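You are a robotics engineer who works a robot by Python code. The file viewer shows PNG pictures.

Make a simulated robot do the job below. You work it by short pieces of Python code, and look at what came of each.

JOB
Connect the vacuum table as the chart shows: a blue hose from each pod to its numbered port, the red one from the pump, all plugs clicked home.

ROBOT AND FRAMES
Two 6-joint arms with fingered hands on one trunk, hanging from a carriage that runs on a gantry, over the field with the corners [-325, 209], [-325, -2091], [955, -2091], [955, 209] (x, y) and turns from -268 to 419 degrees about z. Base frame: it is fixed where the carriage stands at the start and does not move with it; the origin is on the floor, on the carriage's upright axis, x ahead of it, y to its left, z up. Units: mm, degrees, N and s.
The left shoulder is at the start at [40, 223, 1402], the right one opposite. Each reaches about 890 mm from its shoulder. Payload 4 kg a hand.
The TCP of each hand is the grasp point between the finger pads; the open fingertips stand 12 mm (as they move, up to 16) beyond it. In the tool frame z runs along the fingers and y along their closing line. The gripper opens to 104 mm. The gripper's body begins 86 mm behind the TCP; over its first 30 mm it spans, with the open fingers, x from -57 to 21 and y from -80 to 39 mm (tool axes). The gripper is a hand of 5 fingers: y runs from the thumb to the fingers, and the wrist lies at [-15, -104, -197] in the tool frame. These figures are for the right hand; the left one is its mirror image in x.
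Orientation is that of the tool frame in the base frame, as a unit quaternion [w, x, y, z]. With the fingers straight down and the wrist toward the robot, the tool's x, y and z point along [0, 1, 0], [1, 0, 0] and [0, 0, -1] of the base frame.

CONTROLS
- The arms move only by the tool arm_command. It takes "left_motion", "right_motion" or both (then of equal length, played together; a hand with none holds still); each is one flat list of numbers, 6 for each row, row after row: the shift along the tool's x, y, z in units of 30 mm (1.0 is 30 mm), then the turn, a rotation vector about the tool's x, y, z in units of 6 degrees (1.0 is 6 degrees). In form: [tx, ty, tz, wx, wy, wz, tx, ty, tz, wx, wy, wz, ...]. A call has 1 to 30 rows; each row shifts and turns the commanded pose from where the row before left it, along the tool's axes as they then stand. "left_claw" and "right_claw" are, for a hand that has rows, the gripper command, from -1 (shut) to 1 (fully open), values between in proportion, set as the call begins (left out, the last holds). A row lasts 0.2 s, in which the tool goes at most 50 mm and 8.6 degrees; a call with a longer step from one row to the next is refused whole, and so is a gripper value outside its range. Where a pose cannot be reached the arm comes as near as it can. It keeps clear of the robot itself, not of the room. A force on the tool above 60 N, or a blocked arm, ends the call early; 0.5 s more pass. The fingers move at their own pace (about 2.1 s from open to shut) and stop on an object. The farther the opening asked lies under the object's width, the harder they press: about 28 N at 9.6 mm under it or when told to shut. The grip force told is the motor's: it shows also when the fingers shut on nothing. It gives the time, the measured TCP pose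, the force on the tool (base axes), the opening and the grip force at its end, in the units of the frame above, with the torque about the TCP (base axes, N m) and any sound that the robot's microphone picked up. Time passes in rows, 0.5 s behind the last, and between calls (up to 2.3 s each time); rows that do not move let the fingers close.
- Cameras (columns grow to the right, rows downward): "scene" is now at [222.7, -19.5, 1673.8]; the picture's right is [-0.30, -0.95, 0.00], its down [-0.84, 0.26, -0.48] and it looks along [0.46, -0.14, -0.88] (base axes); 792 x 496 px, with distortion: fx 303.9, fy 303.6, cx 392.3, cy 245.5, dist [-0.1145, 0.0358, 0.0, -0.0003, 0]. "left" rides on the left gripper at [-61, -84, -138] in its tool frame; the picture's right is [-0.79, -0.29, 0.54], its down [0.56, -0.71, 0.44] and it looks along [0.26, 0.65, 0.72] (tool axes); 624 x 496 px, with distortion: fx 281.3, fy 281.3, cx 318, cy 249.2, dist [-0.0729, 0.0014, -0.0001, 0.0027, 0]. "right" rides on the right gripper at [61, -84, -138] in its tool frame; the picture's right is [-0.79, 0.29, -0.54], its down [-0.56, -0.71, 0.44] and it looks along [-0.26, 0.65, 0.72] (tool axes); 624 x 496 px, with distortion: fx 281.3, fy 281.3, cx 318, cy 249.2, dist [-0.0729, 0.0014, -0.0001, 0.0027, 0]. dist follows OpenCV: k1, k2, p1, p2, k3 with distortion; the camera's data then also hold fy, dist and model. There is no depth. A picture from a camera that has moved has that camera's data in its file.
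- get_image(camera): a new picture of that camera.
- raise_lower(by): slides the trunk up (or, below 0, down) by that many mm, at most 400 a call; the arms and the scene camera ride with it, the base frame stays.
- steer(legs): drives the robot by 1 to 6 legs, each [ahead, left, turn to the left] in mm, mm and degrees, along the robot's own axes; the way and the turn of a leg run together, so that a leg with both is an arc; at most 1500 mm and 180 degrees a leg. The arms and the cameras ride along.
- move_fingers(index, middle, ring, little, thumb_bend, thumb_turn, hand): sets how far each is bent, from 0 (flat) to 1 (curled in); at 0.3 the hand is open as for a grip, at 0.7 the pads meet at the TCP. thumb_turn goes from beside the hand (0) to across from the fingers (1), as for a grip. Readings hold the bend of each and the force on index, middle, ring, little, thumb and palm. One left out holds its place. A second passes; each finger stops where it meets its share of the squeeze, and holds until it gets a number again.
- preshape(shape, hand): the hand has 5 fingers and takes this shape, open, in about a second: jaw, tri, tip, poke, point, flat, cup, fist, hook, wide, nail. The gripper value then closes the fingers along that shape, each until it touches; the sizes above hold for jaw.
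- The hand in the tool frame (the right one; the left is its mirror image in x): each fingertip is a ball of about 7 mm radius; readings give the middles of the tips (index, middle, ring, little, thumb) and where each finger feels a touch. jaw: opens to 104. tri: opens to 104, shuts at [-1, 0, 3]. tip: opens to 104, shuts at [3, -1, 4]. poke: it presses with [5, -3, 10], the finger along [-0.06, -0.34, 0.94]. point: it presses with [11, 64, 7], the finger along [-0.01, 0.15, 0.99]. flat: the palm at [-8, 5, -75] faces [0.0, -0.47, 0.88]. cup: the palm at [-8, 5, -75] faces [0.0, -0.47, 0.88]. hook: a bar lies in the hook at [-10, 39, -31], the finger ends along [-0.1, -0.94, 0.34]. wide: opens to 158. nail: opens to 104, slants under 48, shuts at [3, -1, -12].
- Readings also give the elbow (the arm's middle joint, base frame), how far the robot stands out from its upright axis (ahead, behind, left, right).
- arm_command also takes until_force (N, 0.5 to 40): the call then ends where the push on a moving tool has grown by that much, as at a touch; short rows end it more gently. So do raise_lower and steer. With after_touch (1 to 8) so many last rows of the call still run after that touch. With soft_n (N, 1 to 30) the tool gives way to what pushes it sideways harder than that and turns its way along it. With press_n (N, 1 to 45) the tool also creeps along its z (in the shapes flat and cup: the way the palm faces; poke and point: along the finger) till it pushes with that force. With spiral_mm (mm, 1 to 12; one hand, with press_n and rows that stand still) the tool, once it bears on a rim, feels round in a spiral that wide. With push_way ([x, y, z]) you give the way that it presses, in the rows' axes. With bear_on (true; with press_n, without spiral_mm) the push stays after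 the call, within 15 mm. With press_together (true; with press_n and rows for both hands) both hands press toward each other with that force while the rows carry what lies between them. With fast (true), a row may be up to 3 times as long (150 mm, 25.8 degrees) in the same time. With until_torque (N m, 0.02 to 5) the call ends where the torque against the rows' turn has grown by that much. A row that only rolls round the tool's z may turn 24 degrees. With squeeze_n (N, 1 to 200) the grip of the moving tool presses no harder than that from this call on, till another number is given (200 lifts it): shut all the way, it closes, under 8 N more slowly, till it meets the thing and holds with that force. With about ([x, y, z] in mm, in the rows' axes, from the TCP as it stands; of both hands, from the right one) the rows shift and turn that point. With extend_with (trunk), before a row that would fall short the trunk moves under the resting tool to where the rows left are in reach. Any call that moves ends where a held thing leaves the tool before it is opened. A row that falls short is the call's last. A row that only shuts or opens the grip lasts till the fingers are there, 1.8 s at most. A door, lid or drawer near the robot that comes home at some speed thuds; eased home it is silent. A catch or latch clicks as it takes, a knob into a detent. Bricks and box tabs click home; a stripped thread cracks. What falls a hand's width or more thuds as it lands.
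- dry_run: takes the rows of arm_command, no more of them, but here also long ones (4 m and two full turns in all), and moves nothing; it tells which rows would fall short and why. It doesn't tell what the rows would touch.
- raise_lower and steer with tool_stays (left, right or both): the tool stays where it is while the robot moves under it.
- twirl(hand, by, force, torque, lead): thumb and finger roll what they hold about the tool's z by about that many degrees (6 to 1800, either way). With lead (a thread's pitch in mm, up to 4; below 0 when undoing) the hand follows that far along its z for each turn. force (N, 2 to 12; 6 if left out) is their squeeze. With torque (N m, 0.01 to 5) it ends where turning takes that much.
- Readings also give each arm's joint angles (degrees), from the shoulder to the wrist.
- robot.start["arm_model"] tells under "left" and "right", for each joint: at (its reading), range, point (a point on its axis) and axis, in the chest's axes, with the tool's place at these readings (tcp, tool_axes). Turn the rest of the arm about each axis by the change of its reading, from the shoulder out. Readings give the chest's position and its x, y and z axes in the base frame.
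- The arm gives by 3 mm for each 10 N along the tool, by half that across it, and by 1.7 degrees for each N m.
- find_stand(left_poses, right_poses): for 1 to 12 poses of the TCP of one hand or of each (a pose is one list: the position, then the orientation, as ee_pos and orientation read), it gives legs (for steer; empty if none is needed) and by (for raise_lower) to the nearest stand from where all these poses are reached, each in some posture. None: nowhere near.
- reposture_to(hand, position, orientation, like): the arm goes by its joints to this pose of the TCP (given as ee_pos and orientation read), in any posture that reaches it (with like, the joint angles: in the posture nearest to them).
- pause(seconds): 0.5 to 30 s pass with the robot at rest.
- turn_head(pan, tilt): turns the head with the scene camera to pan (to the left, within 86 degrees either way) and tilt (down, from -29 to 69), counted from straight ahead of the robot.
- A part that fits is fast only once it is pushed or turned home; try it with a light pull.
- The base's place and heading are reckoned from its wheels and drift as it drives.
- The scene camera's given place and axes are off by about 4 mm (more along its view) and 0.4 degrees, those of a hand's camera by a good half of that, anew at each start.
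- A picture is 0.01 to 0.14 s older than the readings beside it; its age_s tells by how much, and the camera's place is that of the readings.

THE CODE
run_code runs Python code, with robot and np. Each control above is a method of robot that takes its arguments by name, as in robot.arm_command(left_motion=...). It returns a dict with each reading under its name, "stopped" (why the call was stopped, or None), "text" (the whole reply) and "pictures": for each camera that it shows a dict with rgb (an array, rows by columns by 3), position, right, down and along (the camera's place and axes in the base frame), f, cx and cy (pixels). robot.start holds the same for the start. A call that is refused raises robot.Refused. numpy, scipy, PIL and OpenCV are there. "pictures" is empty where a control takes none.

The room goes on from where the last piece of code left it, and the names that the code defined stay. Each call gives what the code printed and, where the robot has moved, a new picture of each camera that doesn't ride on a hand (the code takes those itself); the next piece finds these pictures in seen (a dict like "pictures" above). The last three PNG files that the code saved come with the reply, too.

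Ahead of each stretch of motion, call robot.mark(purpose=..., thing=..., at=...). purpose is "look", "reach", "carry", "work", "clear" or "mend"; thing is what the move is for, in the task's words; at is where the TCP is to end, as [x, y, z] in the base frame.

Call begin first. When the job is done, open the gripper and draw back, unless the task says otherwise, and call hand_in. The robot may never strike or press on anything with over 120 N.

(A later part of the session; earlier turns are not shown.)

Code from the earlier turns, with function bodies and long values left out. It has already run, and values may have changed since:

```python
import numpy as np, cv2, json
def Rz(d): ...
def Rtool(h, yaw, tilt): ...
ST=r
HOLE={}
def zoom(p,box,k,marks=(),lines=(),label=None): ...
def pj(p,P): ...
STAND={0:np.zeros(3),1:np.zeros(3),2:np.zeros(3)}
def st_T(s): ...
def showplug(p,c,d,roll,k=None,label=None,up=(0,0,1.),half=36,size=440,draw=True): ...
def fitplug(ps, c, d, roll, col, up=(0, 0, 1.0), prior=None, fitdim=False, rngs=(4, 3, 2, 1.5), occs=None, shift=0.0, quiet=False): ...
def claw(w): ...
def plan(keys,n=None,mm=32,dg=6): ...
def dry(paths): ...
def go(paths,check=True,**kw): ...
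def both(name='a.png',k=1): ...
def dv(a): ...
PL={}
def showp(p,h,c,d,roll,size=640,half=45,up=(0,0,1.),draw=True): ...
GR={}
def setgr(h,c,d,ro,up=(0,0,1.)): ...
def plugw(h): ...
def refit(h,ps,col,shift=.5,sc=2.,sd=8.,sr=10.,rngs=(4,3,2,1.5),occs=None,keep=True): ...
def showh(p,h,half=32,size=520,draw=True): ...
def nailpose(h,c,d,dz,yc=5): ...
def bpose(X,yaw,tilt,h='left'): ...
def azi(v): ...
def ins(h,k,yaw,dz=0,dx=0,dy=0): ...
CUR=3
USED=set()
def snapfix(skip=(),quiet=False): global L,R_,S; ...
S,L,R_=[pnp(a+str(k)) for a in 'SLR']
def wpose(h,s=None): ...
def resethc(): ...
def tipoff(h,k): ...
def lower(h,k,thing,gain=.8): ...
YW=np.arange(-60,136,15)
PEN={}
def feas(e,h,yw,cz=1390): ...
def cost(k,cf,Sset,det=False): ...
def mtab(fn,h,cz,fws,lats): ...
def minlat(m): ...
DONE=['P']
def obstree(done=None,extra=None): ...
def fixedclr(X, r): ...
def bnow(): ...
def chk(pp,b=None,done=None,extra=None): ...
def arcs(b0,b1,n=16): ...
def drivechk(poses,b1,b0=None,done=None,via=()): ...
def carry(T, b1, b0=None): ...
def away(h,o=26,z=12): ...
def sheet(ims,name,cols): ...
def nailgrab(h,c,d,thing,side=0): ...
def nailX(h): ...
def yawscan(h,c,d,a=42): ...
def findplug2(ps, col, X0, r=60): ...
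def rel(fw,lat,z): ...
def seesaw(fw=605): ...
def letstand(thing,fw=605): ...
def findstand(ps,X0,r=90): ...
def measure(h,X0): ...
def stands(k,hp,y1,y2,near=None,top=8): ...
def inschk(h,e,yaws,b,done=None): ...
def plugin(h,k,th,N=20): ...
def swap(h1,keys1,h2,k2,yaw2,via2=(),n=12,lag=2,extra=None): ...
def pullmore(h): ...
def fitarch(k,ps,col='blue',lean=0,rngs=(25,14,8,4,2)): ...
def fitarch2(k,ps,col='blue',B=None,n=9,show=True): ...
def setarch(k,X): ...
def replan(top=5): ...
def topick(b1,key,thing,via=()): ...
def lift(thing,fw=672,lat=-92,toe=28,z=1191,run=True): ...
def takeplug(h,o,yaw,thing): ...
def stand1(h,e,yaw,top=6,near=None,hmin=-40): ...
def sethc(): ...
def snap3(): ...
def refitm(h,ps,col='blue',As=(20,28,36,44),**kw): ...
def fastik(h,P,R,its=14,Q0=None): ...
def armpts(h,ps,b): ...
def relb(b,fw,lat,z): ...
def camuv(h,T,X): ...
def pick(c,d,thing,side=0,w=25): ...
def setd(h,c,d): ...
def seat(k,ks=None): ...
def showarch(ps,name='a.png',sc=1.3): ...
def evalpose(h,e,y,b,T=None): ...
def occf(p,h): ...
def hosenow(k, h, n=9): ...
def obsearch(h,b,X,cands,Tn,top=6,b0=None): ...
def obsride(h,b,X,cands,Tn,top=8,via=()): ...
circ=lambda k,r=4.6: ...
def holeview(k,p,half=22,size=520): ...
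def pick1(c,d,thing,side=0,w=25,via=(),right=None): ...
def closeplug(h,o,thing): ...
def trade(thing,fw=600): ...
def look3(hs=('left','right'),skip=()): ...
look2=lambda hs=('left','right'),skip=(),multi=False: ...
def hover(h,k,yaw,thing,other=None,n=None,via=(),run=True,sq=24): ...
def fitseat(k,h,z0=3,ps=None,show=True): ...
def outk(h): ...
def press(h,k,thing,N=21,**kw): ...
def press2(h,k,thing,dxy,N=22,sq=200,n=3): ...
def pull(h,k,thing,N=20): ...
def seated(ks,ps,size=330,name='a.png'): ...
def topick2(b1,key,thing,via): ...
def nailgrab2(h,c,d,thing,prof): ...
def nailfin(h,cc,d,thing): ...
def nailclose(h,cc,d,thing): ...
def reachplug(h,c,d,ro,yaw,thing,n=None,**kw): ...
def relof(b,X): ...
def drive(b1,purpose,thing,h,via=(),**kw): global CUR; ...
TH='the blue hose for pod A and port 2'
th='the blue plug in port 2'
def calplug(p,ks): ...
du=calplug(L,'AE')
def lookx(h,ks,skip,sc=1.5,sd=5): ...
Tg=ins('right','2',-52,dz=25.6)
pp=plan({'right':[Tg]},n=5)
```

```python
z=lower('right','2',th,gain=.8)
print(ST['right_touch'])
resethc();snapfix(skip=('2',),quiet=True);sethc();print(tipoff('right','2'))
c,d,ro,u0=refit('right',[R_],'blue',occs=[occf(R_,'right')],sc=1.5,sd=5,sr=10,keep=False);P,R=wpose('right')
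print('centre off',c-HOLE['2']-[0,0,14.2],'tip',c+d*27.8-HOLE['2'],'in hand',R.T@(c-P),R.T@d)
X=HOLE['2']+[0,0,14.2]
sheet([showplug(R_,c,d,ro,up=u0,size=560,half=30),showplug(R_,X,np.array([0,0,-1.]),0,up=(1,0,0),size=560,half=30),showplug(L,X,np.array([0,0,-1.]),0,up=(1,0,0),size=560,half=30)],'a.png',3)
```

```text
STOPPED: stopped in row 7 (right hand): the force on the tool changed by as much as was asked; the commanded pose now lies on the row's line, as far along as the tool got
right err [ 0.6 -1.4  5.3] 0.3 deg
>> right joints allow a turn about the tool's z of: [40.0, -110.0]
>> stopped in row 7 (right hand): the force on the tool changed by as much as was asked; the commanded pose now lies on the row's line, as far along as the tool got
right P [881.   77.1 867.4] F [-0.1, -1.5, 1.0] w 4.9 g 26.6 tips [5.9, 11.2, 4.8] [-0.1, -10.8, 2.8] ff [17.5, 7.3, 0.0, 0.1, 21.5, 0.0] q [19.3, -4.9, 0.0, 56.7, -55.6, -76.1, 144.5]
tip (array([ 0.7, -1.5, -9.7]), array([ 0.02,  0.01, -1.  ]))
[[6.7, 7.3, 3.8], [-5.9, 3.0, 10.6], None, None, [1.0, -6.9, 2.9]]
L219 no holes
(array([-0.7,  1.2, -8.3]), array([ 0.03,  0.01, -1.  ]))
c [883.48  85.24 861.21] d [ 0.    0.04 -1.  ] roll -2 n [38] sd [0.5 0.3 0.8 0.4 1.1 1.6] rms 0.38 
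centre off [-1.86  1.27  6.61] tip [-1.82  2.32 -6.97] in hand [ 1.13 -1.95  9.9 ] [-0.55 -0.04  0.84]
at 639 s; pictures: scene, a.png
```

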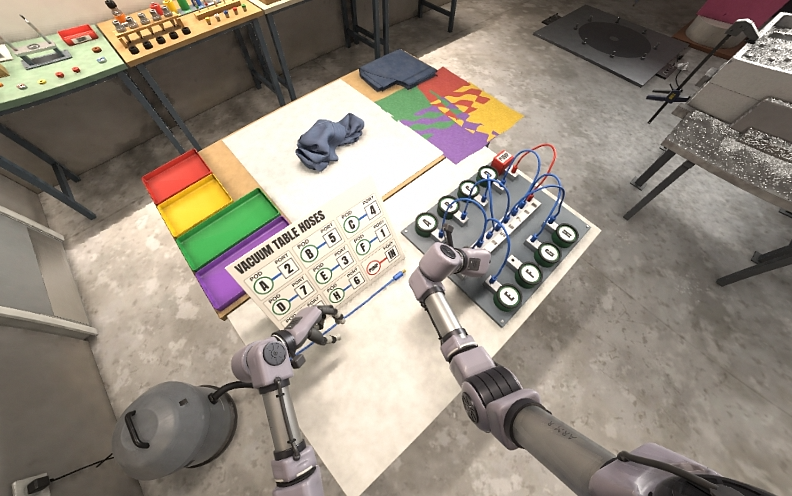

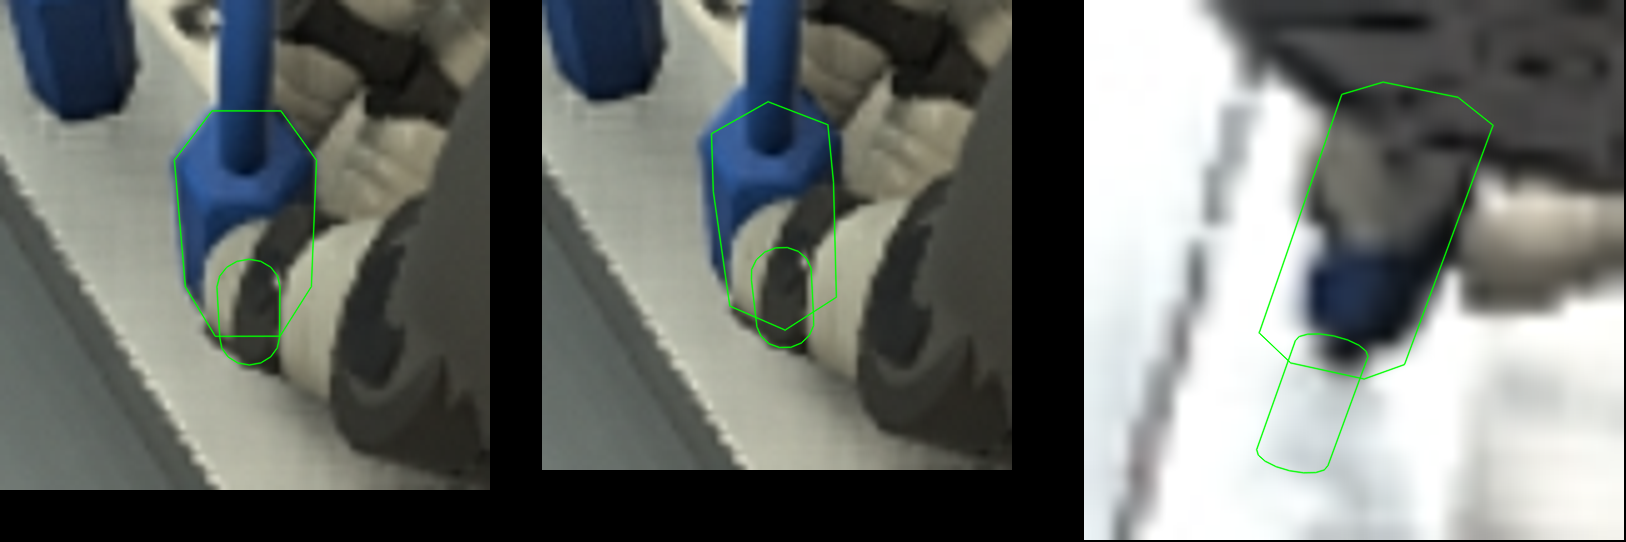

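```python
A,_=st_T(STAND[CUR]);F=A@np.array(ST['right_contact_force'])
dxy=0.2*F[:2]-outk('right')*(22-F[2])+[.4,0];print(F,dxy,outk('right'))
ok=press2('right','2',th,dxy,22,sq=26);print(ok)
if ok: print('pull',pull('right','2',th));USED.add('2')
resethc();snapfix(skip=('2',),quiet=True);sethc()
X=HOLE['2']+[0,0,14.2]
sheet([showplug(p,X,np.array([0,0,-1.]),30,up=(1,0,0),size=560,half=30) for p in(R_,L)],'a.png',3)
```

```text
[-0.1 -1.5  1. ] [-2.91 -4.15] [0.16 0.18]
heard snap
right P [878.9  80.  859.7] F [-2.6, -1.9, 20.3] w 6.1 g 25.9 tips [5.9, 11.2, 4.8] [1.8, -11.3, 1.9] ff [17.1, 11.2, 0.1, 0.0, 27.9, 0.0] q [18.9, -4.9, 0.0, 55.3, -56.6, -74.7, 146.6]
tip (array([ -0.9,   1.8, -17.3]), array([ 0.04,  0.02, -1.  ])) [[5.9, 8.2, 3.4], [-5.9, 2.3, 9.8], None, None, [2.1, -7.2, 2.9]]
>> heard: snap
True
right err [-3.2 -2.6 -9.6] 0.6 deg
>> right joints allow a turn about the tool's z of: [40.0, -110.0]
right P [878.6  81.1 863.3] F [-1.7, 1.1, 0.7] w 1.6 g 26.0 tips [7.1, 12.5, 5.1] [-1.1, -8.4, 1.6] ff [16.7, 0.0, 0.0, 0.0, 24.0, 0.0] q [19.5, -4.9, 0.0, 55.2, -56.3, -75.3, 145.9]
right err [-0.  -0.2 -2. ] 0.2 deg
>> right joints allow a turn about the tool's z of: [40.0, -110.0]
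right P [878.6  80.9 863.7] F [-1.3, 1.0, -2.7] w 1.1 g 25.7 tips [7.1, 12.5, 5.1] [0.5, -9.5, 1.3] ff [17.3, 0.0, 0.0, 0.1, 23.9, 0.0] q [19.5, -4.9, 0.0, 55.5, -56.1, -75.4, 145.6]
tip (array([ -1.4,   2.4, -13.4]), array([ 0.03,  0.01, -1.  ]))
pull -2.7
L220 no holes
at 642 s; pictures: scene, a.png
```

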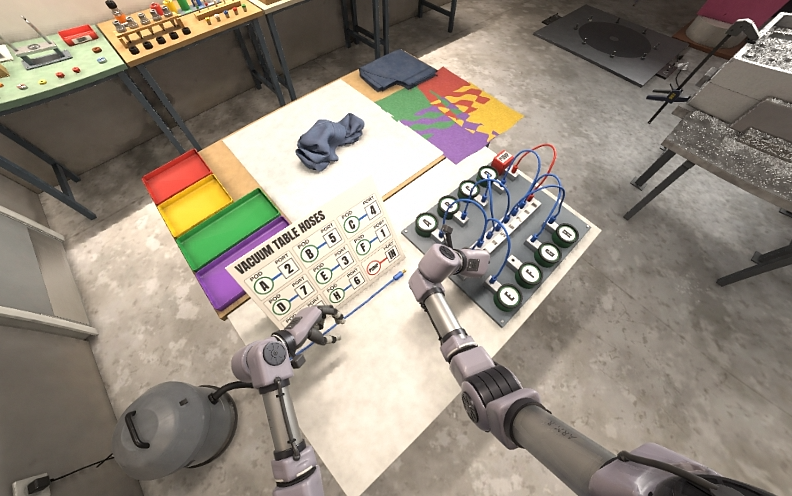

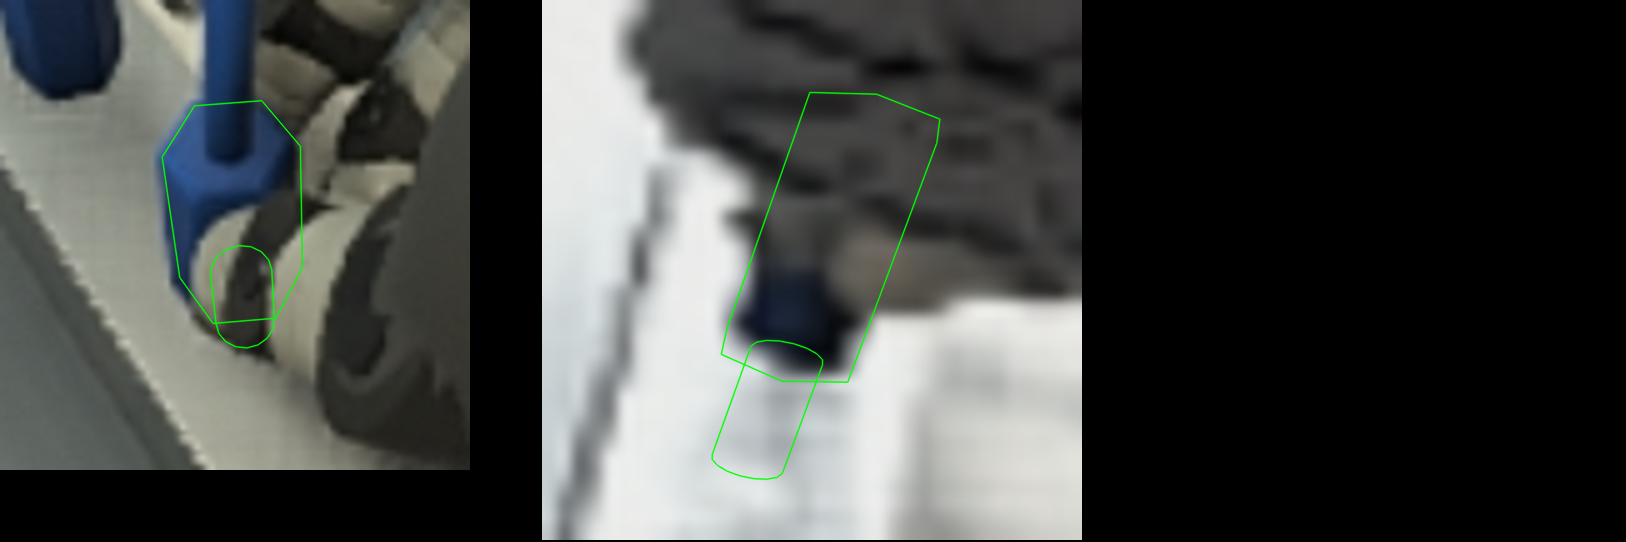

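```python
cz=bnow()[3];c,d=PL['b1N'][:2]
for b in[(535,-434,90,cz),(535,-455,90,cz),(515,-455,90,cz),(515,-465,90,cz)]:
    o,mg,Q=armpts('left',[nailpose('left',c,d,0)],b);print(b[:3],mg.round(0),Q.round(0),int(fixedclr(o[0][0]@Rz(90).T+[b[0],b[1],cz],o[0][1])))
b1=(525.,-452.,90.,cz)
Xn=hosenow('A','right');P,R=wpose('right');o_=dv(azi(R[:,1])-90);print(o_,P)
TRo=bpose(relb(b1,470,190,935),90,38,'right');TRc=carry(TRo,b1);print(TRc[0],azi(TRc[1][:,1]))
TLo=nailpose('left',c+[60,-85,0],d,120);TLc=carry(TLo,b1);print(TLc[0],azi(TLc[1][:,1]))
kR=[(P+o_*5+[0,0,8],R),(P+o_*28+[0,0,24],R),(P+o_*62+[-12,0,48],Rz(8)@R),(np.array([770,25,930.]),Rtool('right',-5,38)),(np.array([715,-25,935.]),Rtool('right',45,38))]
pp=plan({'right':kR});print(len(pp['right']));pp['left']=[wpose('left')]*len(pp['right']);chk(pp,extra=Xn)
drivechk({'left':wpose('left'),'right':kR[-1]},b1)
print(carry(wpose('left'),bnow(),b1)[0],carry(kR[-1],bnow(),b1)[0])
```

```text
(535, -434, 90) [14.] [[ 31.  -1.  41.  -5. -35.   7.]] 40
(535, -455, 90) [17.] [[ 39.  -1.  27.  -6. -29.   8.]] 40
(515, -455, 90) [15.] [[ 39.  -3.  27. -10. -29.  11.]] 40
(515, -465, 90) [-99.] [[ 45.  -3.  17. -12. -22.  14.]] 40
[-0.79 -0.61  0.  ] [879.07  81.21 864.93]
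[686.39  81.07 939.2 ] 65.19564547343926
[380.2  331.83 915.5 ] 68.19564547343926
18
right marg [6, 4, 2, 0, -1, -2, -1, 0, 1, 3, 6, 10, 14, 18, 22, 26, 29, 31] J4min 59 J6 -79 -45
   hoses [3, 13, 25, 34, 41, 47, 51, 53, 57, 61, 67, 72, 78, 82, 84, 85, 85, 86] 
   fixed [74, 75, 77, 84, 88, 91, 93, 94, 93, 93, 93, 93, 94, 94, 95, 96, 96, 97]
left marg [2, 2, 2, 2, 2, 2, 2, 2, 2, 2, 2, 2, 2, 2, 2, 2, 2, 2] J4min 103 J6 -74 -74
   hoses [390, 390, 390, 390, 390, 390, 390, 390, 390, 390, 390, 390, 390, 390, 390, 390, 390, 390] 
   fixed [50, 50, 50, 50, 50, 50, 50, 50, 50, 50, 50, 50, 50, 50, 50, 50, 50, 50]
   hands [181, 177, 174, 174, 181, 194, 204, 212, 223, 236, 253, 274, 296, 294, 294, 294, 294, 292]
drive x max 525 y max -266
left drive hoses [427, 423, 419, 415, 410, 406, 402, 398, 393, 389, 385, 380, 376, 371] 
   fixed [50, 63, 76, 89, 102, 115, 128, 141, 154, 168, 181, 194, 207, 220]
right drive hoses [86, 82, 78, 74, 70, 66, 62, 59, 56, 53, 49, 46, 43, 40] 
   fixed [97, 93, 90, 87, 85, 83, 81, 80, 79, 78, 78, 78, 77, 74]
[467.67 -14.5  898.81] [786.6  -65.28 935.  ]
at 642 s; pictures: none, as the robot has not moved
```

```python
b1=(525.,-440.,90.,cz)
kR=[(P+o_*5+[0,0,8],R),(P+o_*26+[0,0,24],Rz(2)@R),(P+o_*48+[0,-8,46],Rz(16)@R),(np.array([790,15,930.]),Rtool('right',2,38)),(np.array([700,20,935.]),Rtool('right',56,38))]
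a=plan({'right':kR});pp={'right':[wpose('right')]*2+a['right']};print(len(pp['right']));chk({'right':pp['right'],'left':[wpose('left')]*len(pp['right'])},extra=Xn)
drivechk({'right':kR[-1]},b1)
ok,t=dry(pp);print(ok,t)
if ok:
    robot.mark(purpose='clear',thing=th,at=kR[-1][0].round(0).tolist())
    r=go(pp,right_claw=claw(24),squeeze_n=200)
    resethc();snapfix(quiet=True);sethc();seated('A2',[L,R_,S]);both('b.png',1.2)
```

```text
21
right marg [7, 7, 6, 4, 4, 4, 4, 4, 5, 7, 9, 11, 13, 16, 18, 21, 23, 25, 26, 27, 28] J4min 54 J6 -78 -47
   hoses [0, 0, 3, 13, 21, 15, 13, 14, 17, 22, 29, 36, 46, 55, 60, 61, 63, 67, 70, 75, 78] 
   fixed [71, 71, 74, 74, 73, 73, 73, 73, 74, 76, 77, 79, 82, 85, 89, 94, 99, 104, 110, 115, 119]
left marg [2, 2, 2, 2, 2, 2, 2, 2, 2, 2, 2, 2, 2, 2, 2, 2, 2, 2, 2, 2, 2] J4min 103 J6 -74 -74
   hoses [390, 390, 390, 390, 390, 390, 390, 390, 390, 390, 390, 390, 390, 390, 390, 390, 390, 390, 390, 390, 390] 
   fixed [50, 50, 50, 50, 50, 50, 50, 50, 50, 50, 50, 50, 50, 50, 50, 50, 50, 50, 50, 50, 50]
   hands [182, 182, 181, 179, 183, 194, 207, 222, 240, 256, 268, 281, 294, 309, 301, 292, 283, 275, 268, 260, 255]
drive x max 525 y max -266
right drive hoses [78, 74, 70, 65, 61, 56, 52, 48, 43, 39, 34, 30, 25, 21] 
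   fixed [119, 115, 112, 110, 107, 104, 102, 99, 97, 95, 94, 92, 91, 89]
True ['every row is in reach']
right err [1.4 0.6 3.2] 0.2 deg
>> right joints allow a turn about the tool's z of: [90.0, -130.0]
right P [701.4  20.6 938.2] F [0.0, 0.2, 0.2] w 23.8 g 0.0 tips [6.9, 18.8, 4.3] [0.1, -20.1, 3.0] ff [0.0, 0.0, 0.0, 0.0, 0.0, 0.0] q [-16.8, 18.0, 0.0, 119.9, 38.1, -54.4, 26.4]
R221 no holes
at 648 s; pictures: scene, a.png, b.png
```

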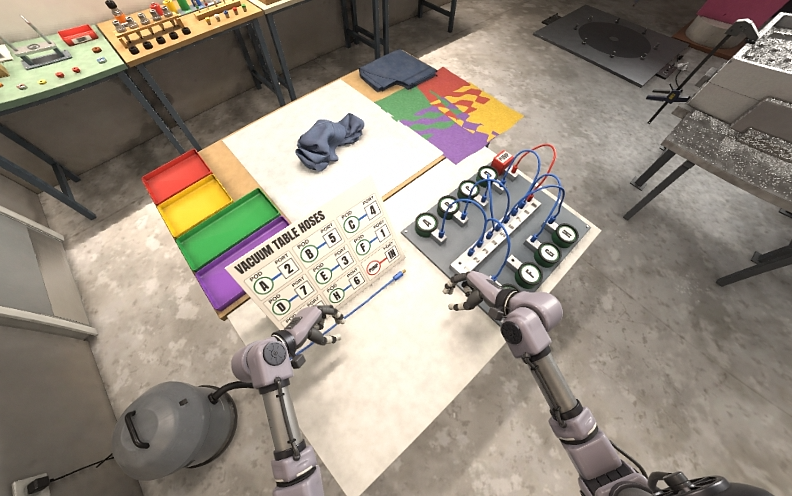

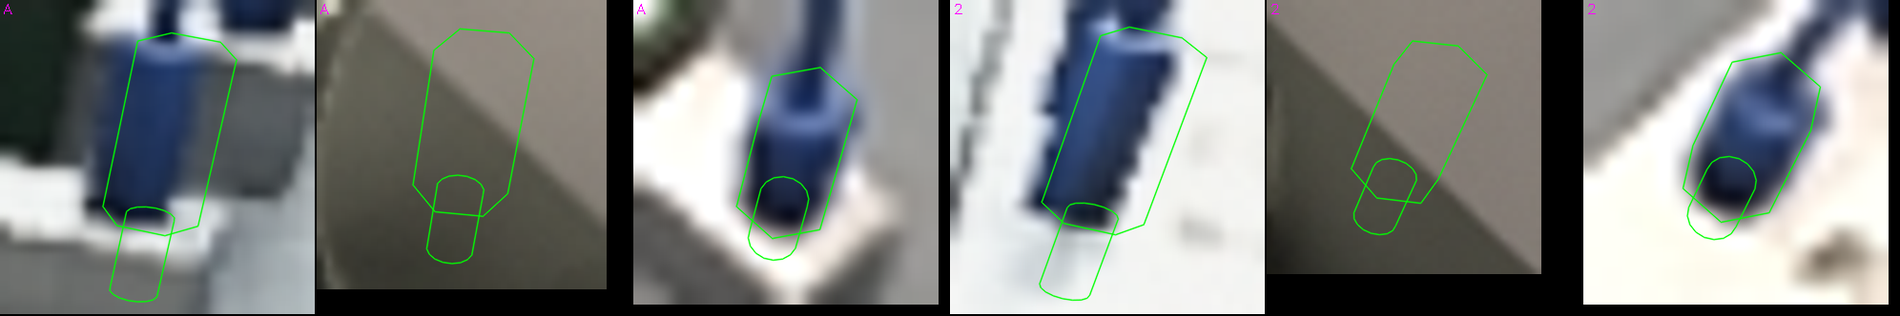

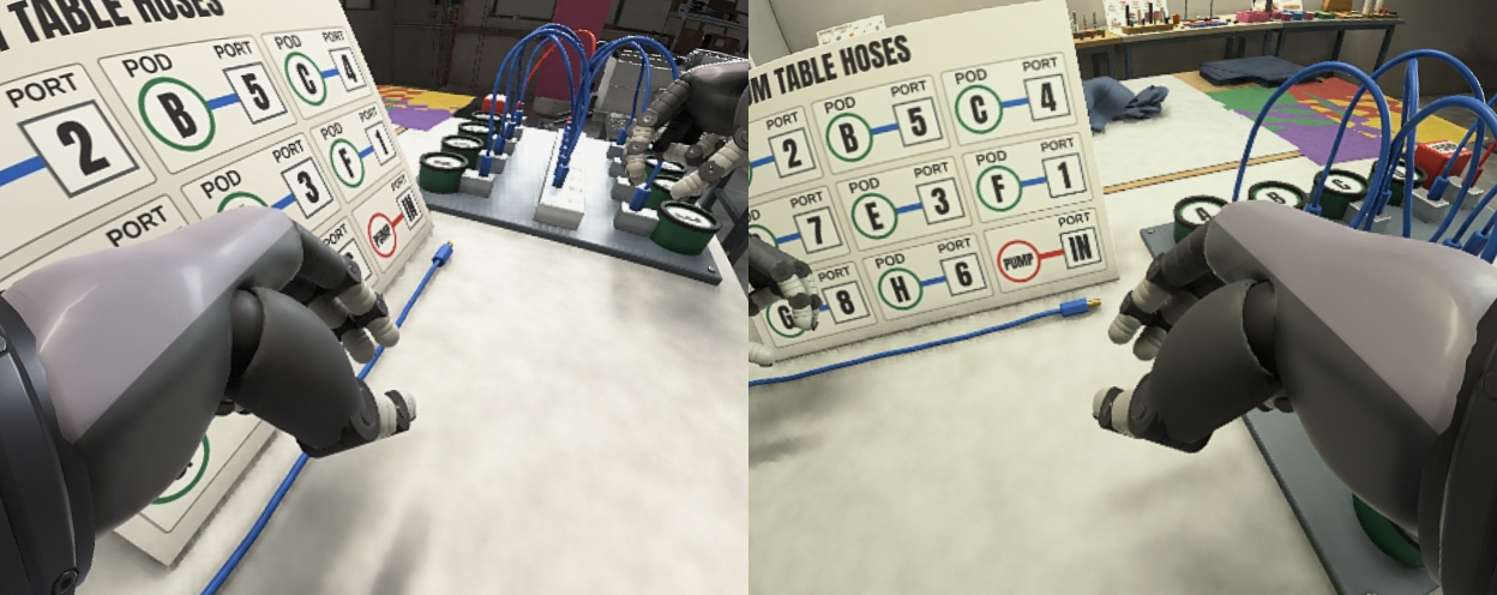

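```python
resethc();snap3()
X=fitarch2('A',[L,R_,S]);setarch('A',X);showarch([L,R_,S],sc=1.2);replan(top=8)
for e in('F','1'):
    for h in('left','right'):
        print(e,h,[(int(y),int(min(PEN[e,h,y][j] for j in DONE))) for y in YW if (feas(e,h,y)>2).sum()>0])
```

```text
A lean 35 toward 11 score 2.3
[34, 31, 41]
[[865.0, 188.0, 869.0], [869.0, 194.0, 916.0], [878.0, 197.0, 961.0], [893.0, 185.0, 1003.0], [908.0, 148.0, 1022.0], [916.0, 107.0, 1004.0], [908.0, 85.0, 963.0], [895.0, 78.0, 917.0], [885.0, 84.0, 869.0]] 378.87693517752655
0.1 ('F',) {'F': np.float64(0.1)}
F 1
    (0.1, 'right', 45, 75, True, 8, 'clr', 32, 23, 'own', 19, 22, False)
    (0.2, 'right', 45, 60, True, 1, 'clr', 32, 20, 'own', 19, 21, False)
    (0.4, 'right', 45, 45, True, -6, 'clr', 32, 18, 'own', 19, 21, False)
    (0.8, 'right', 30, 60, True, -6, 'clr', 44, 20, 'own', 19, 21, True)
    (0.8, 'right', 45, 30, True, -13, 'clr', 32, 16, 'own', 19, 21, False)
    (0.9, 'right', 60, 90, True, 23, 'clr', 16, 25, 'own', 18, 22, False)
    (1.0, 'right', 60, 105, True, 31, 'clr', 16, 28, 'own', 18, 22, False)
    (1.0, 'right', 60, 75, True, 16, 'clr', 16, 23, 'own', 18, 22, False)
F left [(-60, -36), (-45, -51), (-30, -34), (-15, -44), (0, -34), (15, -13), (30, -14), (45, -13), (60, -15), (75, -14), (90, -14), (105, -14), (120, 7), (135, 26)]
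F right [(-60, -17), (-45, -7), (-30, -6), (-15, 7), (0, 27), (15, 48), (30, 43), (45, 32), (60, 15), (75, -9), (90, -13), (105, -12), (120, -33), (135, -43)]
1 left [(-60, -32), (-45, -27), (-30, -12), (-15, -13), (0, -8), (15, 11), (30, 15), (45, 18), (60, 20), (75, 22), (90, 25), (105, 28), (120, 7), (135, -15)]
1 right [(-45, 18), (-30, 15), (-15, 11), (0, -7), (15, -14), (30, -17), (45, -19), (60, -27), (75, -12), (90, -14), (105, -17), (120, -21), (135, -41)]
at 648 s; pictures: a.png
```

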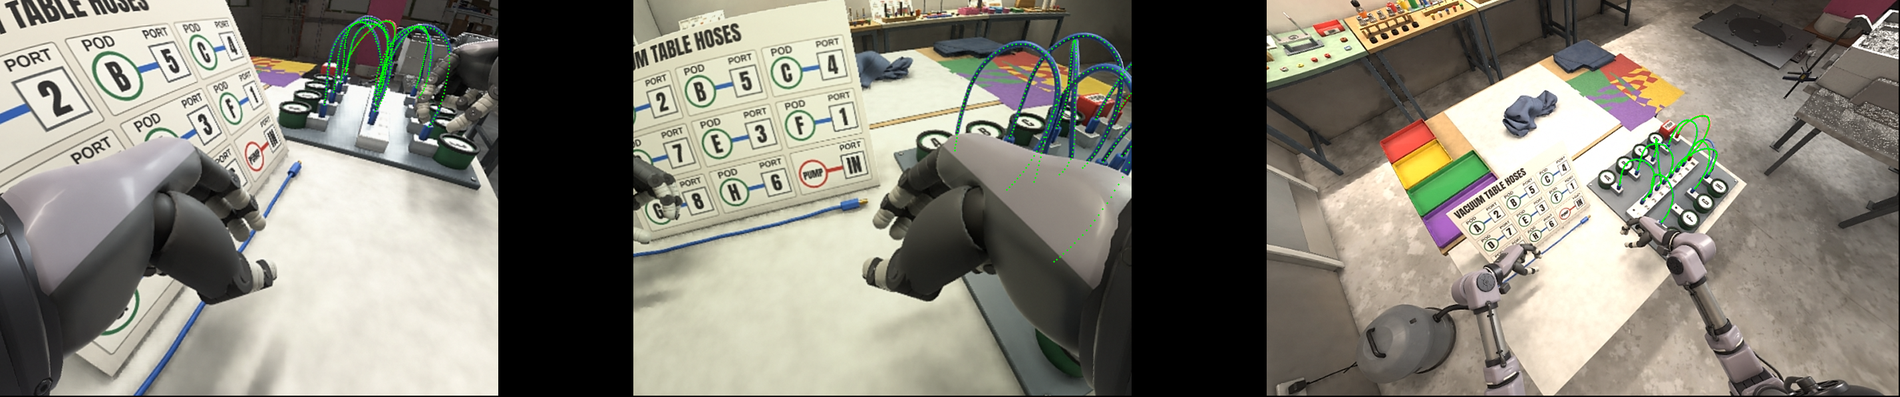

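```python
TH='the blue hose for pod F and port 1'
drivechk({h:wpose(h) for h in('left','right')},b1)
c,d,ro=topick2(b1,'b1N',TH,())
```

```text
drive x max 525 y max -266
left drive hoses [388, 390, 392, 394, 396, 397, 399, 398, 394, 389, 385, 380, 376, 371] 
   fixed [50, 62, 74, 86, 99, 111, 123, 136, 148, 160, 173, 185, 197, 209]
right drive hoses [77, 73, 68, 64, 60, 55, 51, 46, 42, 37, 33, 28, 24, 19] 
   fixed [118, 115, 112, 109, 106, 104, 101, 99, 97, 95, 94, 92, 91, 90]
[ 527.3 -437.9   90.  1390. ]
None
S223 n [ 0.03  0.11 -0.01 -0.04  0.01  0.01] {'1': 0.0}
L223 n [-0.22 -0.41  0.    0.07 -0.04 -0.05] {'1': 0.0}
R223 no holes
c [277.51 202.44 807.07] d [-1.    0.04 -0.  ] roll -1 n [0, 25, 24] sd [2.3 2.  0.7 0.8 0.5 2.3] rms 0.42 [ 0.   0.   0.2  0.2 -0.2 -0.1]
[array([277.04, 202.19, 807.1 ]), array([-1.  ,  0.03,  0.  ]), 0.0, 'blue']
at 652 s; pictures: scene, a.png, b.png
```

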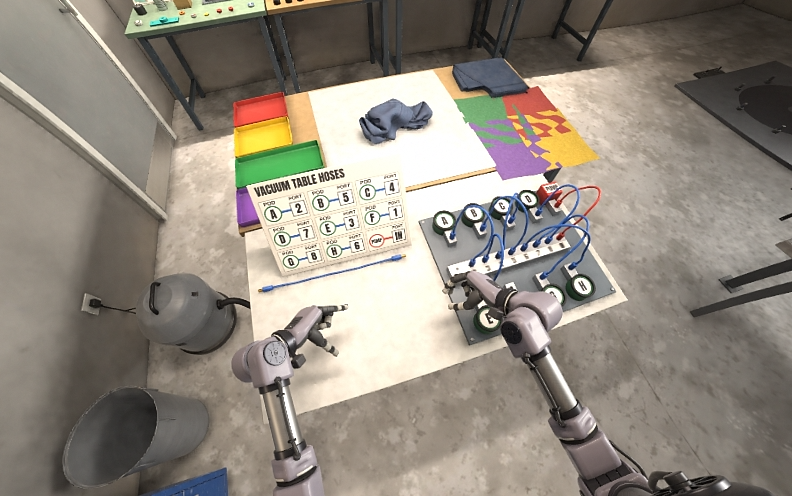

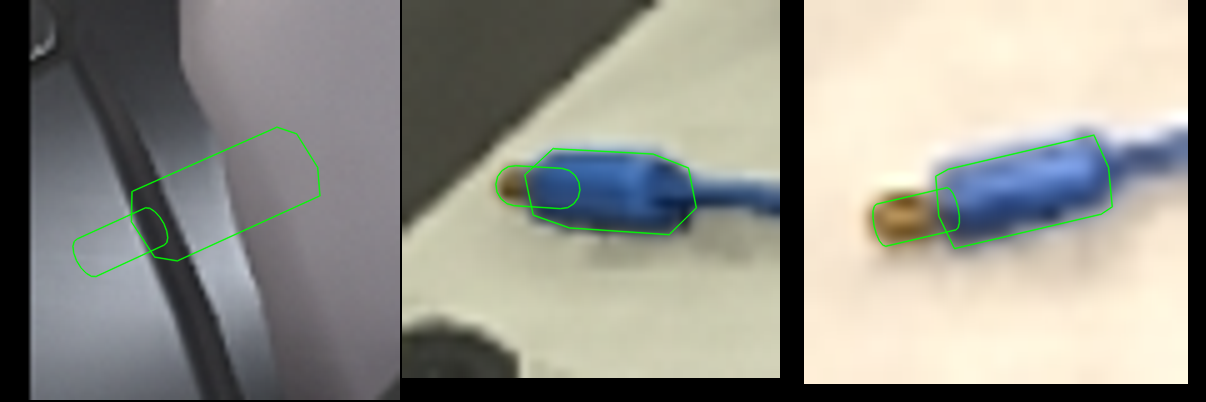

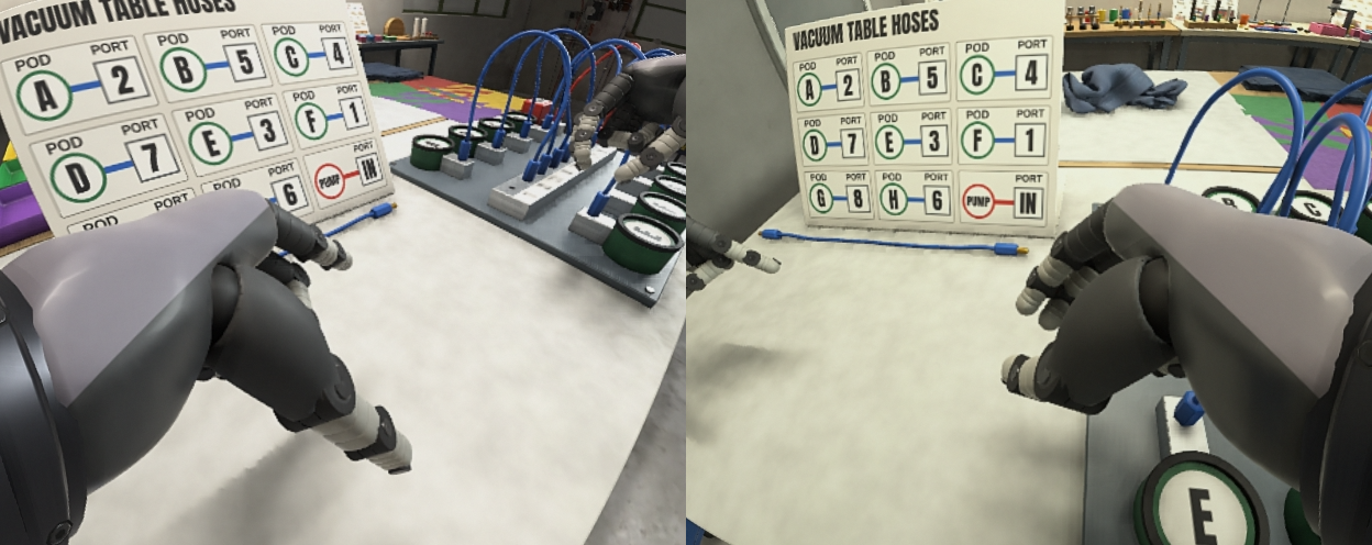

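```python
print([pj(S,np.array(x,float))[0].round(0) for x in((330,228,803),(330,370,1060),(745,228,803),(745,370,1060))])
d=np.array([-1,0.035,0.]);via=[nailpose('left',c+[10,-22,0],d,68)];rt=[bpose(rel(490,122,915),96,38,'right')]
T_=nailpose('left',c,d,22);chk(plan({'left':via+[T_],'right':rt}))
sheet([zoom(S,(225,165,425,310),5)],'a.png',1)
```

```text
[array([283., 277.]), array([247., 190.]), array([411., 243.]), array([399., 154.])]
left marg [4, 7, 8, 10, 10, 9, 9, 10, 12, 13] J4min 46 J6 -73 -40
   hoses [391, 421, 457, 488, 512, 518, 515, 508, 508, 506] 
   fixed [199, 180, 156, 130, 105, 85, 67, 55, 45, 41]
right marg [27, 25, 23, 20, 18, 15, 13, 11, 10, 9] J4min 102 J6 -69 -55
   hoses [24, 32, 41, 52, 61, 68, 68, 67, 67, 68] 
   fixed [92, 97, 103, 111, 122, 135, 146, 151, 156, 159]
   hands [271, 290, 313, 336, 336, 322, 305, 290, 283, 277]
at 652 s; pictures: a.png
```

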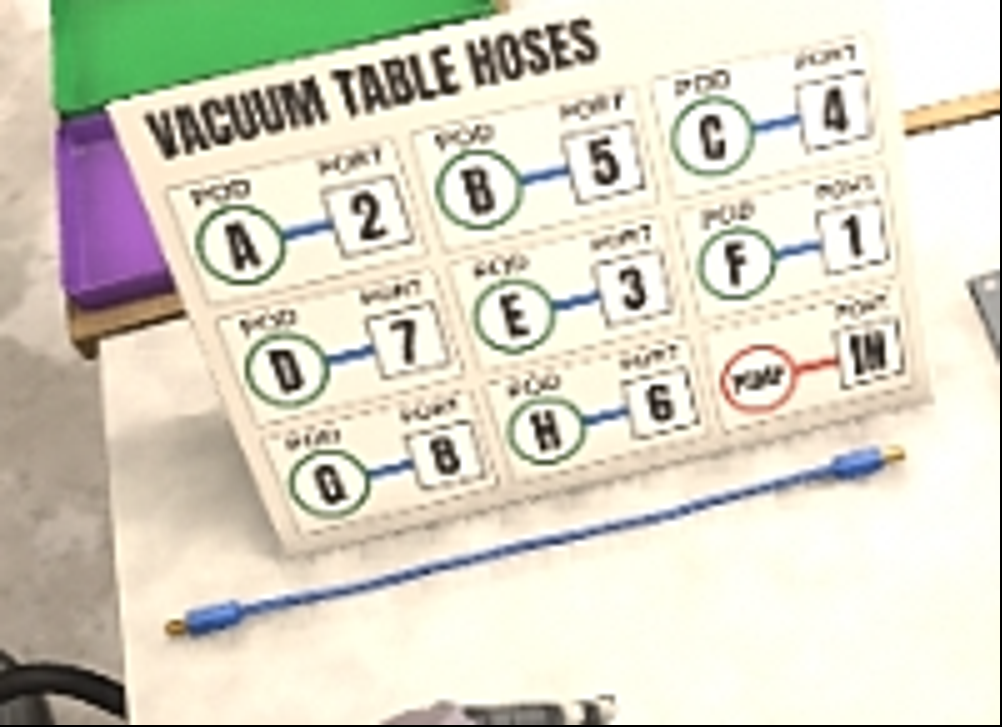

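```python
o=pick1(c,d,TH,0,w=25,via=via,right=rt);c2,d2,ro=o
```

```text
left marg [4, 7, 8, 10, 10, 9, 9, 10, 12, 13] J4min 46 J6 -73 -40
   hoses [391, 421, 457, 488, 512, 518, 515, 508, 508, 506] 
   fixed [199, 180, 156, 130, 105, 85, 67, 55, 45, 41]
right marg [27, 25, 23, 20, 18, 15, 13, 11, 10, 9] J4min 102 J6 -69 -55
   hoses [24, 32, 41, 52, 61, 68, 68, 67, 67, 68] 
   fixed [92, 97, 103, 111, 122, 135, 146, 151, 156, 159]
   hands [271, 290, 313, 336, 336, 322, 305, 290, 283, 277]
left err [ 0.7 -1.1 -2.2] 0.2 deg
right err [-1.4  1.2  0.9] 0.2 deg
>> left joints allow a turn about the tool's z of: [40.0, -50.0]
>> right joints allow a turn about the tool's z of: [30.0, -120.0]
left P [274.1 202.3 815.3] F [-0.3, 0.2, 0.4] w 25.4 g 0.1 tips [-8.4, 18.0, -11.9] [-0.9, -21.0, -13.2] ff [0.0, 0.1, 0.0, 0.0, 0.1, 0.0] q [31.0, -2.2, 0.0, 45.3, -6.2, -39.5, 7.2]
right P [648.6  54.3 920.1] F [-0.8, -0.6, 0.4] w 23.8 g 0.2 tips [6.9, 18.8, 4.3] [0.1, -20.1, 3.0] ff [0.1, 0.0, 0.1, 0.0, 0.0, 0.1] q [2.8, -1.2, 0.0, 102.7, 35.3, -69.1, 4.9]
c [277.16 200.96 808.49] d [-1.    0.04 -0.  ] roll 1 n [46] sd [0.2 0.4 0.6 0.6 0.6 2.1] rms 0.82 
tips rel plug [array([ 2.2, 21.6, 19. ]), array([ -3.2, -17.8,  20.3])]
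at 655 s; pictures: scene, a.png
```

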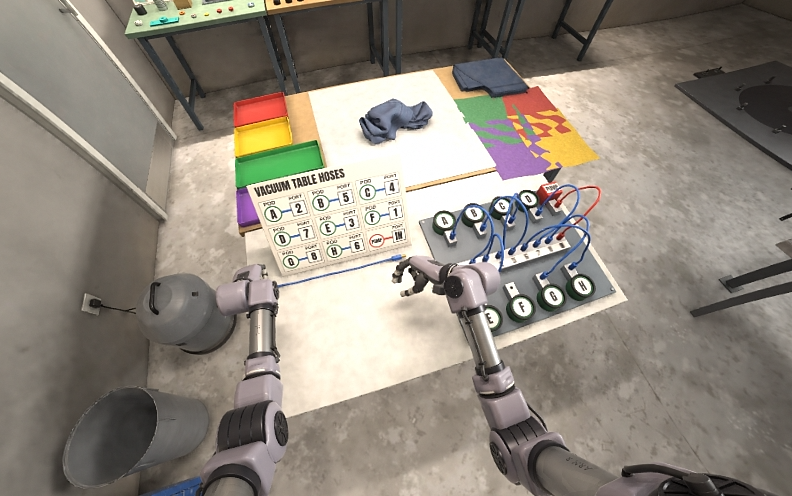

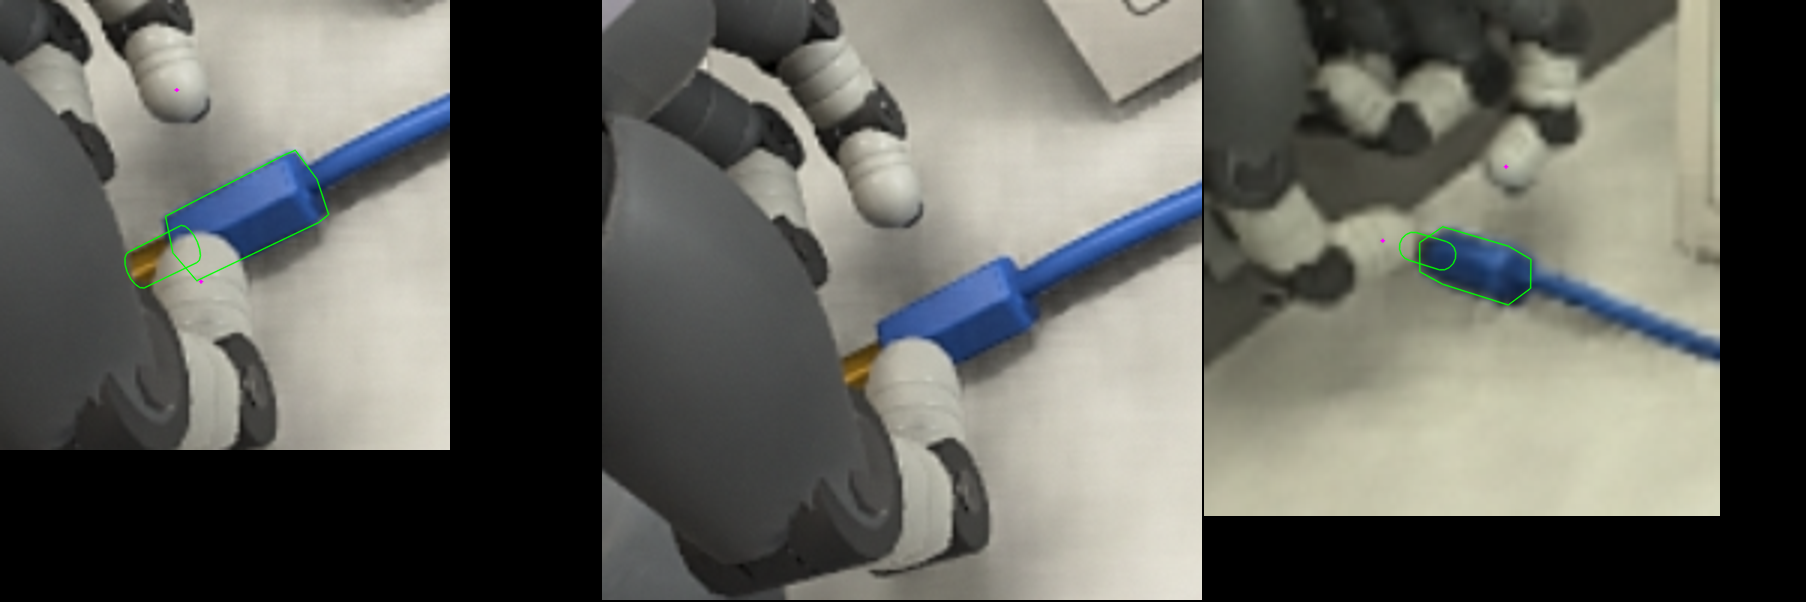

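```python
c2=c2+[-.2,.8,-1.3]
ok=nailgrab('left',c2,d2,TH,0);print(ok)
snap3();sheet([zoom(L,(215,205,415,405),3),showp(R_,'left',c2,d2,ro,size=560,half=60,draw=False)],'a.png',2)
lift(TH,fw=655,run=False)
```

```text
left err [0.6 0.4 0.3] 0.2 deg
>> left joints allow a turn about the tool's z of: [30.0, -40.0]
left P [273.5 203.2 799.8] F [0.1, -0.2, 0.4] w 24.9 g 0.1 tips [-8.4, 18.0, -11.9] [-0.6, -19.6, -12.6] ff [0.1, 0.0, 0.1, 0.1, 0.1, 0.0] q [32.1, -2.2, 0.0, 40.4, -6.2, -35.6, 7.0]
left P [273.2 203.5 796.5] F [0.0, -0.1, 0.6] w 24.9 g 0.0 tips [-8.4, 18.0, -11.9] [-0.6, -19.6, -12.6] ff [0.0, 0.0, 0.0, 0.0, 0.1, 0.0] q [32.6, -2.1, 0.0, 38.6, -6.4, -34.5, 7.3]
None
left P [272.9 202.9 794.2] F [1.0, -0.1, 2.7] w 13.2 g 6.9 tips [-6.4, 9.7, -12.7] [-0.6, -15.6, -13.7] ff [5.3, 0.0, 0.1, 0.0, 6.4, 0.0] q [32.9, -2.1, 0.0, 38.0, -6.5, -34.0, 7.4]
[[-6.2, 6.4, -12.1], None, None, None, [-0.5, -10.6, -11.3]] 658.7
True
left marg [13, 13, 13, 12, 12, 11, 10, 10, 9, 9, 9, 8, 8, 7, 7, 6, 6, 5, 4, 4, 4, 3, 3, 2, 2, 2] J4min 42 J6 -95 -36
   hoses [504, 506, 507, 507, 506, 504, 501, 500, 499, 497, 495, 492, 489, 486, 481, 477, 473, 469, 466, 463, 461, 459, 457, 456, 455, 455] 
   fixed [39, 40, 40, 40, 39, 40, 42, 46, 52, 58, 65, 72, 80, 89, 97, 105, 113, 121, 128, 134, 141, 148, 155, 161, 166, 170]
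right marg [9, 9, 9, 9, 9, 9, 9, 9, 9, 9, 9, 9, 9, 9, 9, 9, 9, 9, 9, 8, 8, 7, 7, 7, 7, 7] J4min 71 J6 -69 -63
   hoses [69, 69, 69, 69, 69, 69, 69, 69, 69, 69, 69, 69, 69, 69, 69, 69, 67, 65, 64, 63, 65, 69, 74, 80, 85, 89] 
   fixed [160, 160, 160, 160, 160, 160, 160, 160, 160, 160, 160, 160, 160, 160, 160, 160, 163, 161, 150, 138, 125, 113, 102, 92, 85, 80]
   hands [276, 277, 277, 277, 276, 275, 275, 277, 281, 277, 273, 268, 264, 260, 255, 250, 245, 241, 238, 236, 228, 220, 212, 206, 202, 198]
at 659 s; pictures: scene, a.png
```

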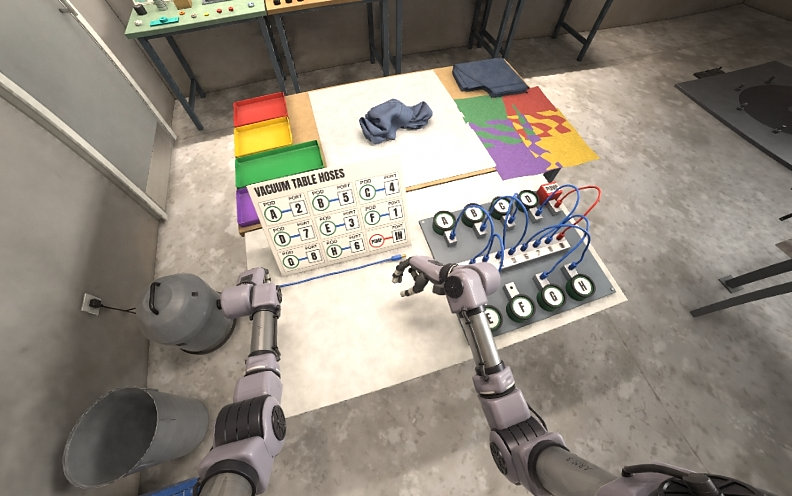

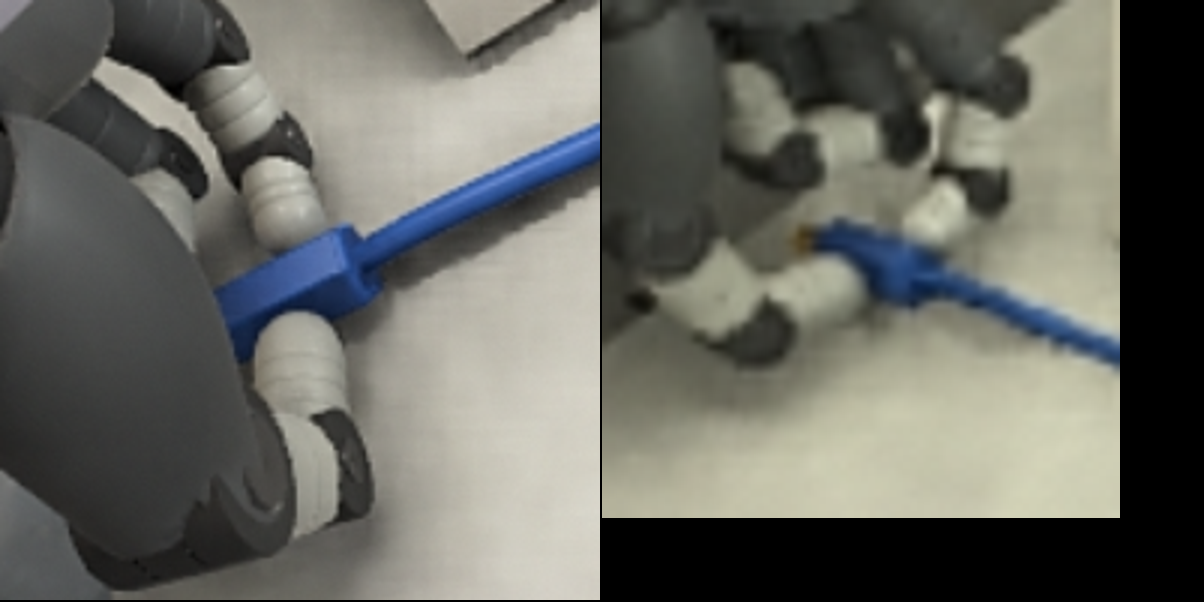

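```python
o=lift(TH,fw=660)
```

```text
left marg [13, 13, 13, 12, 12, 11, 10, 10, 9, 9, 9, 8, 8, 8, 7, 7, 6, 5, 5, 4, 4, 4, 3, 3, 3, 3] J4min 42 J6 -94 -36
   hoses [504, 506, 507, 507, 506, 504, 501, 500, 499, 497, 495, 492, 489, 486, 482, 478, 474, 470, 467, 464, 462, 460, 459, 458, 457, 456] 
   fixed [39, 40, 40, 40, 39, 39, 41, 45, 51, 57, 63, 70, 78, 86, 94, 102, 109, 117, 124, 130, 137, 144, 151, 157, 162, 166]
right marg [9, 9, 9, 9, 9, 9, 9, 9, 9, 9, 9, 9, 9, 9, 9, 9, 9, 9, 9, 8, 8, 7, 7, 7, 7, 8] J4min 69 J6 -69 -62
   hoses [69, 69, 69, 69, 69, 69, 69, 69, 69, 69, 69, 69, 69, 69, 69, 69, 67, 65, 63, 63, 65, 69, 75, 81, 87, 91] 
   fixed [160, 160, 160, 160, 160, 160, 160, 160, 160, 160, 160, 160, 160, 160, 160, 160, 163, 160, 149, 136, 122, 110, 98, 88, 80, 75]
   hands [276, 277, 277, 277, 276, 275, 275, 277, 280, 277, 273, 268, 264, 260, 255, 251, 246, 242, 239, 238, 231, 223, 216, 210, 205, 202]
left err [ 1.9 -0.8 -0.2] 0.4 deg
right err [ 1.3 -0.9 -0.3] 0.3 deg
>> left joints allow a turn about the tool's z of: [70.0, 0.0]
>> right joints allow a turn about the tool's z of: [30.0, -40.0]
left P [ 432.9  224.8 1178.2] F [-0.4, -0.7, -0.1] w 8.9 g 10.9 tips [-7.3, 9.0, -11.9] [0.9, -14.4, -14.3] ff [10.3, 0.1, 0.0, 0.0, 10.5, 0.0] q [49.5, -19.8, 0.0, 80.6, -6.7, -94.4, -21.5]
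right P [597.2 137.5 875.9] F [-0.4, -0.6, 0.5] w 32.8 g 0.0 tips [8.1, 23.9, 3.8] [0.0, -25.2, 3.0] ff [0.1, 0.1, 0.0, 0.0, 0.1, 0.0] q [22.5, -4.4, 0.0, 68.4, 41.7, -62.2, -9.8]
[[-5.6, 4.9, -8.1], None, None, None, [-2.4, -9.1, -8.2]]
[554.91 142.91 826.  ] 0.7549731120347624
  roll0 0 -> -25 [555.  142.6 829. ] [ 0.09 -0.01 -1.  ] 64.3
  roll0 20 -> 35 [555.  142.6 828.9] [ 0.09 -0.01 -1.  ] 64.1
  roll0 40 -> 35 [555.  142.6 829. ] [ 0.09 -0.01 -1.  ] 64.1
tip [557.59 142.49 801.28] lean 5.303182320348075
flats [25, -35, -95, -155, 145, 85]
[(90, -2, 65, 818), (96, 0, 62, 818), (102, 2, 58, 818), (108, 5, 53, 818), (114, 7, 46, 817), (120, 10, 35, 817)]
at 665 s; pictures: scene, b.png, a.png
```

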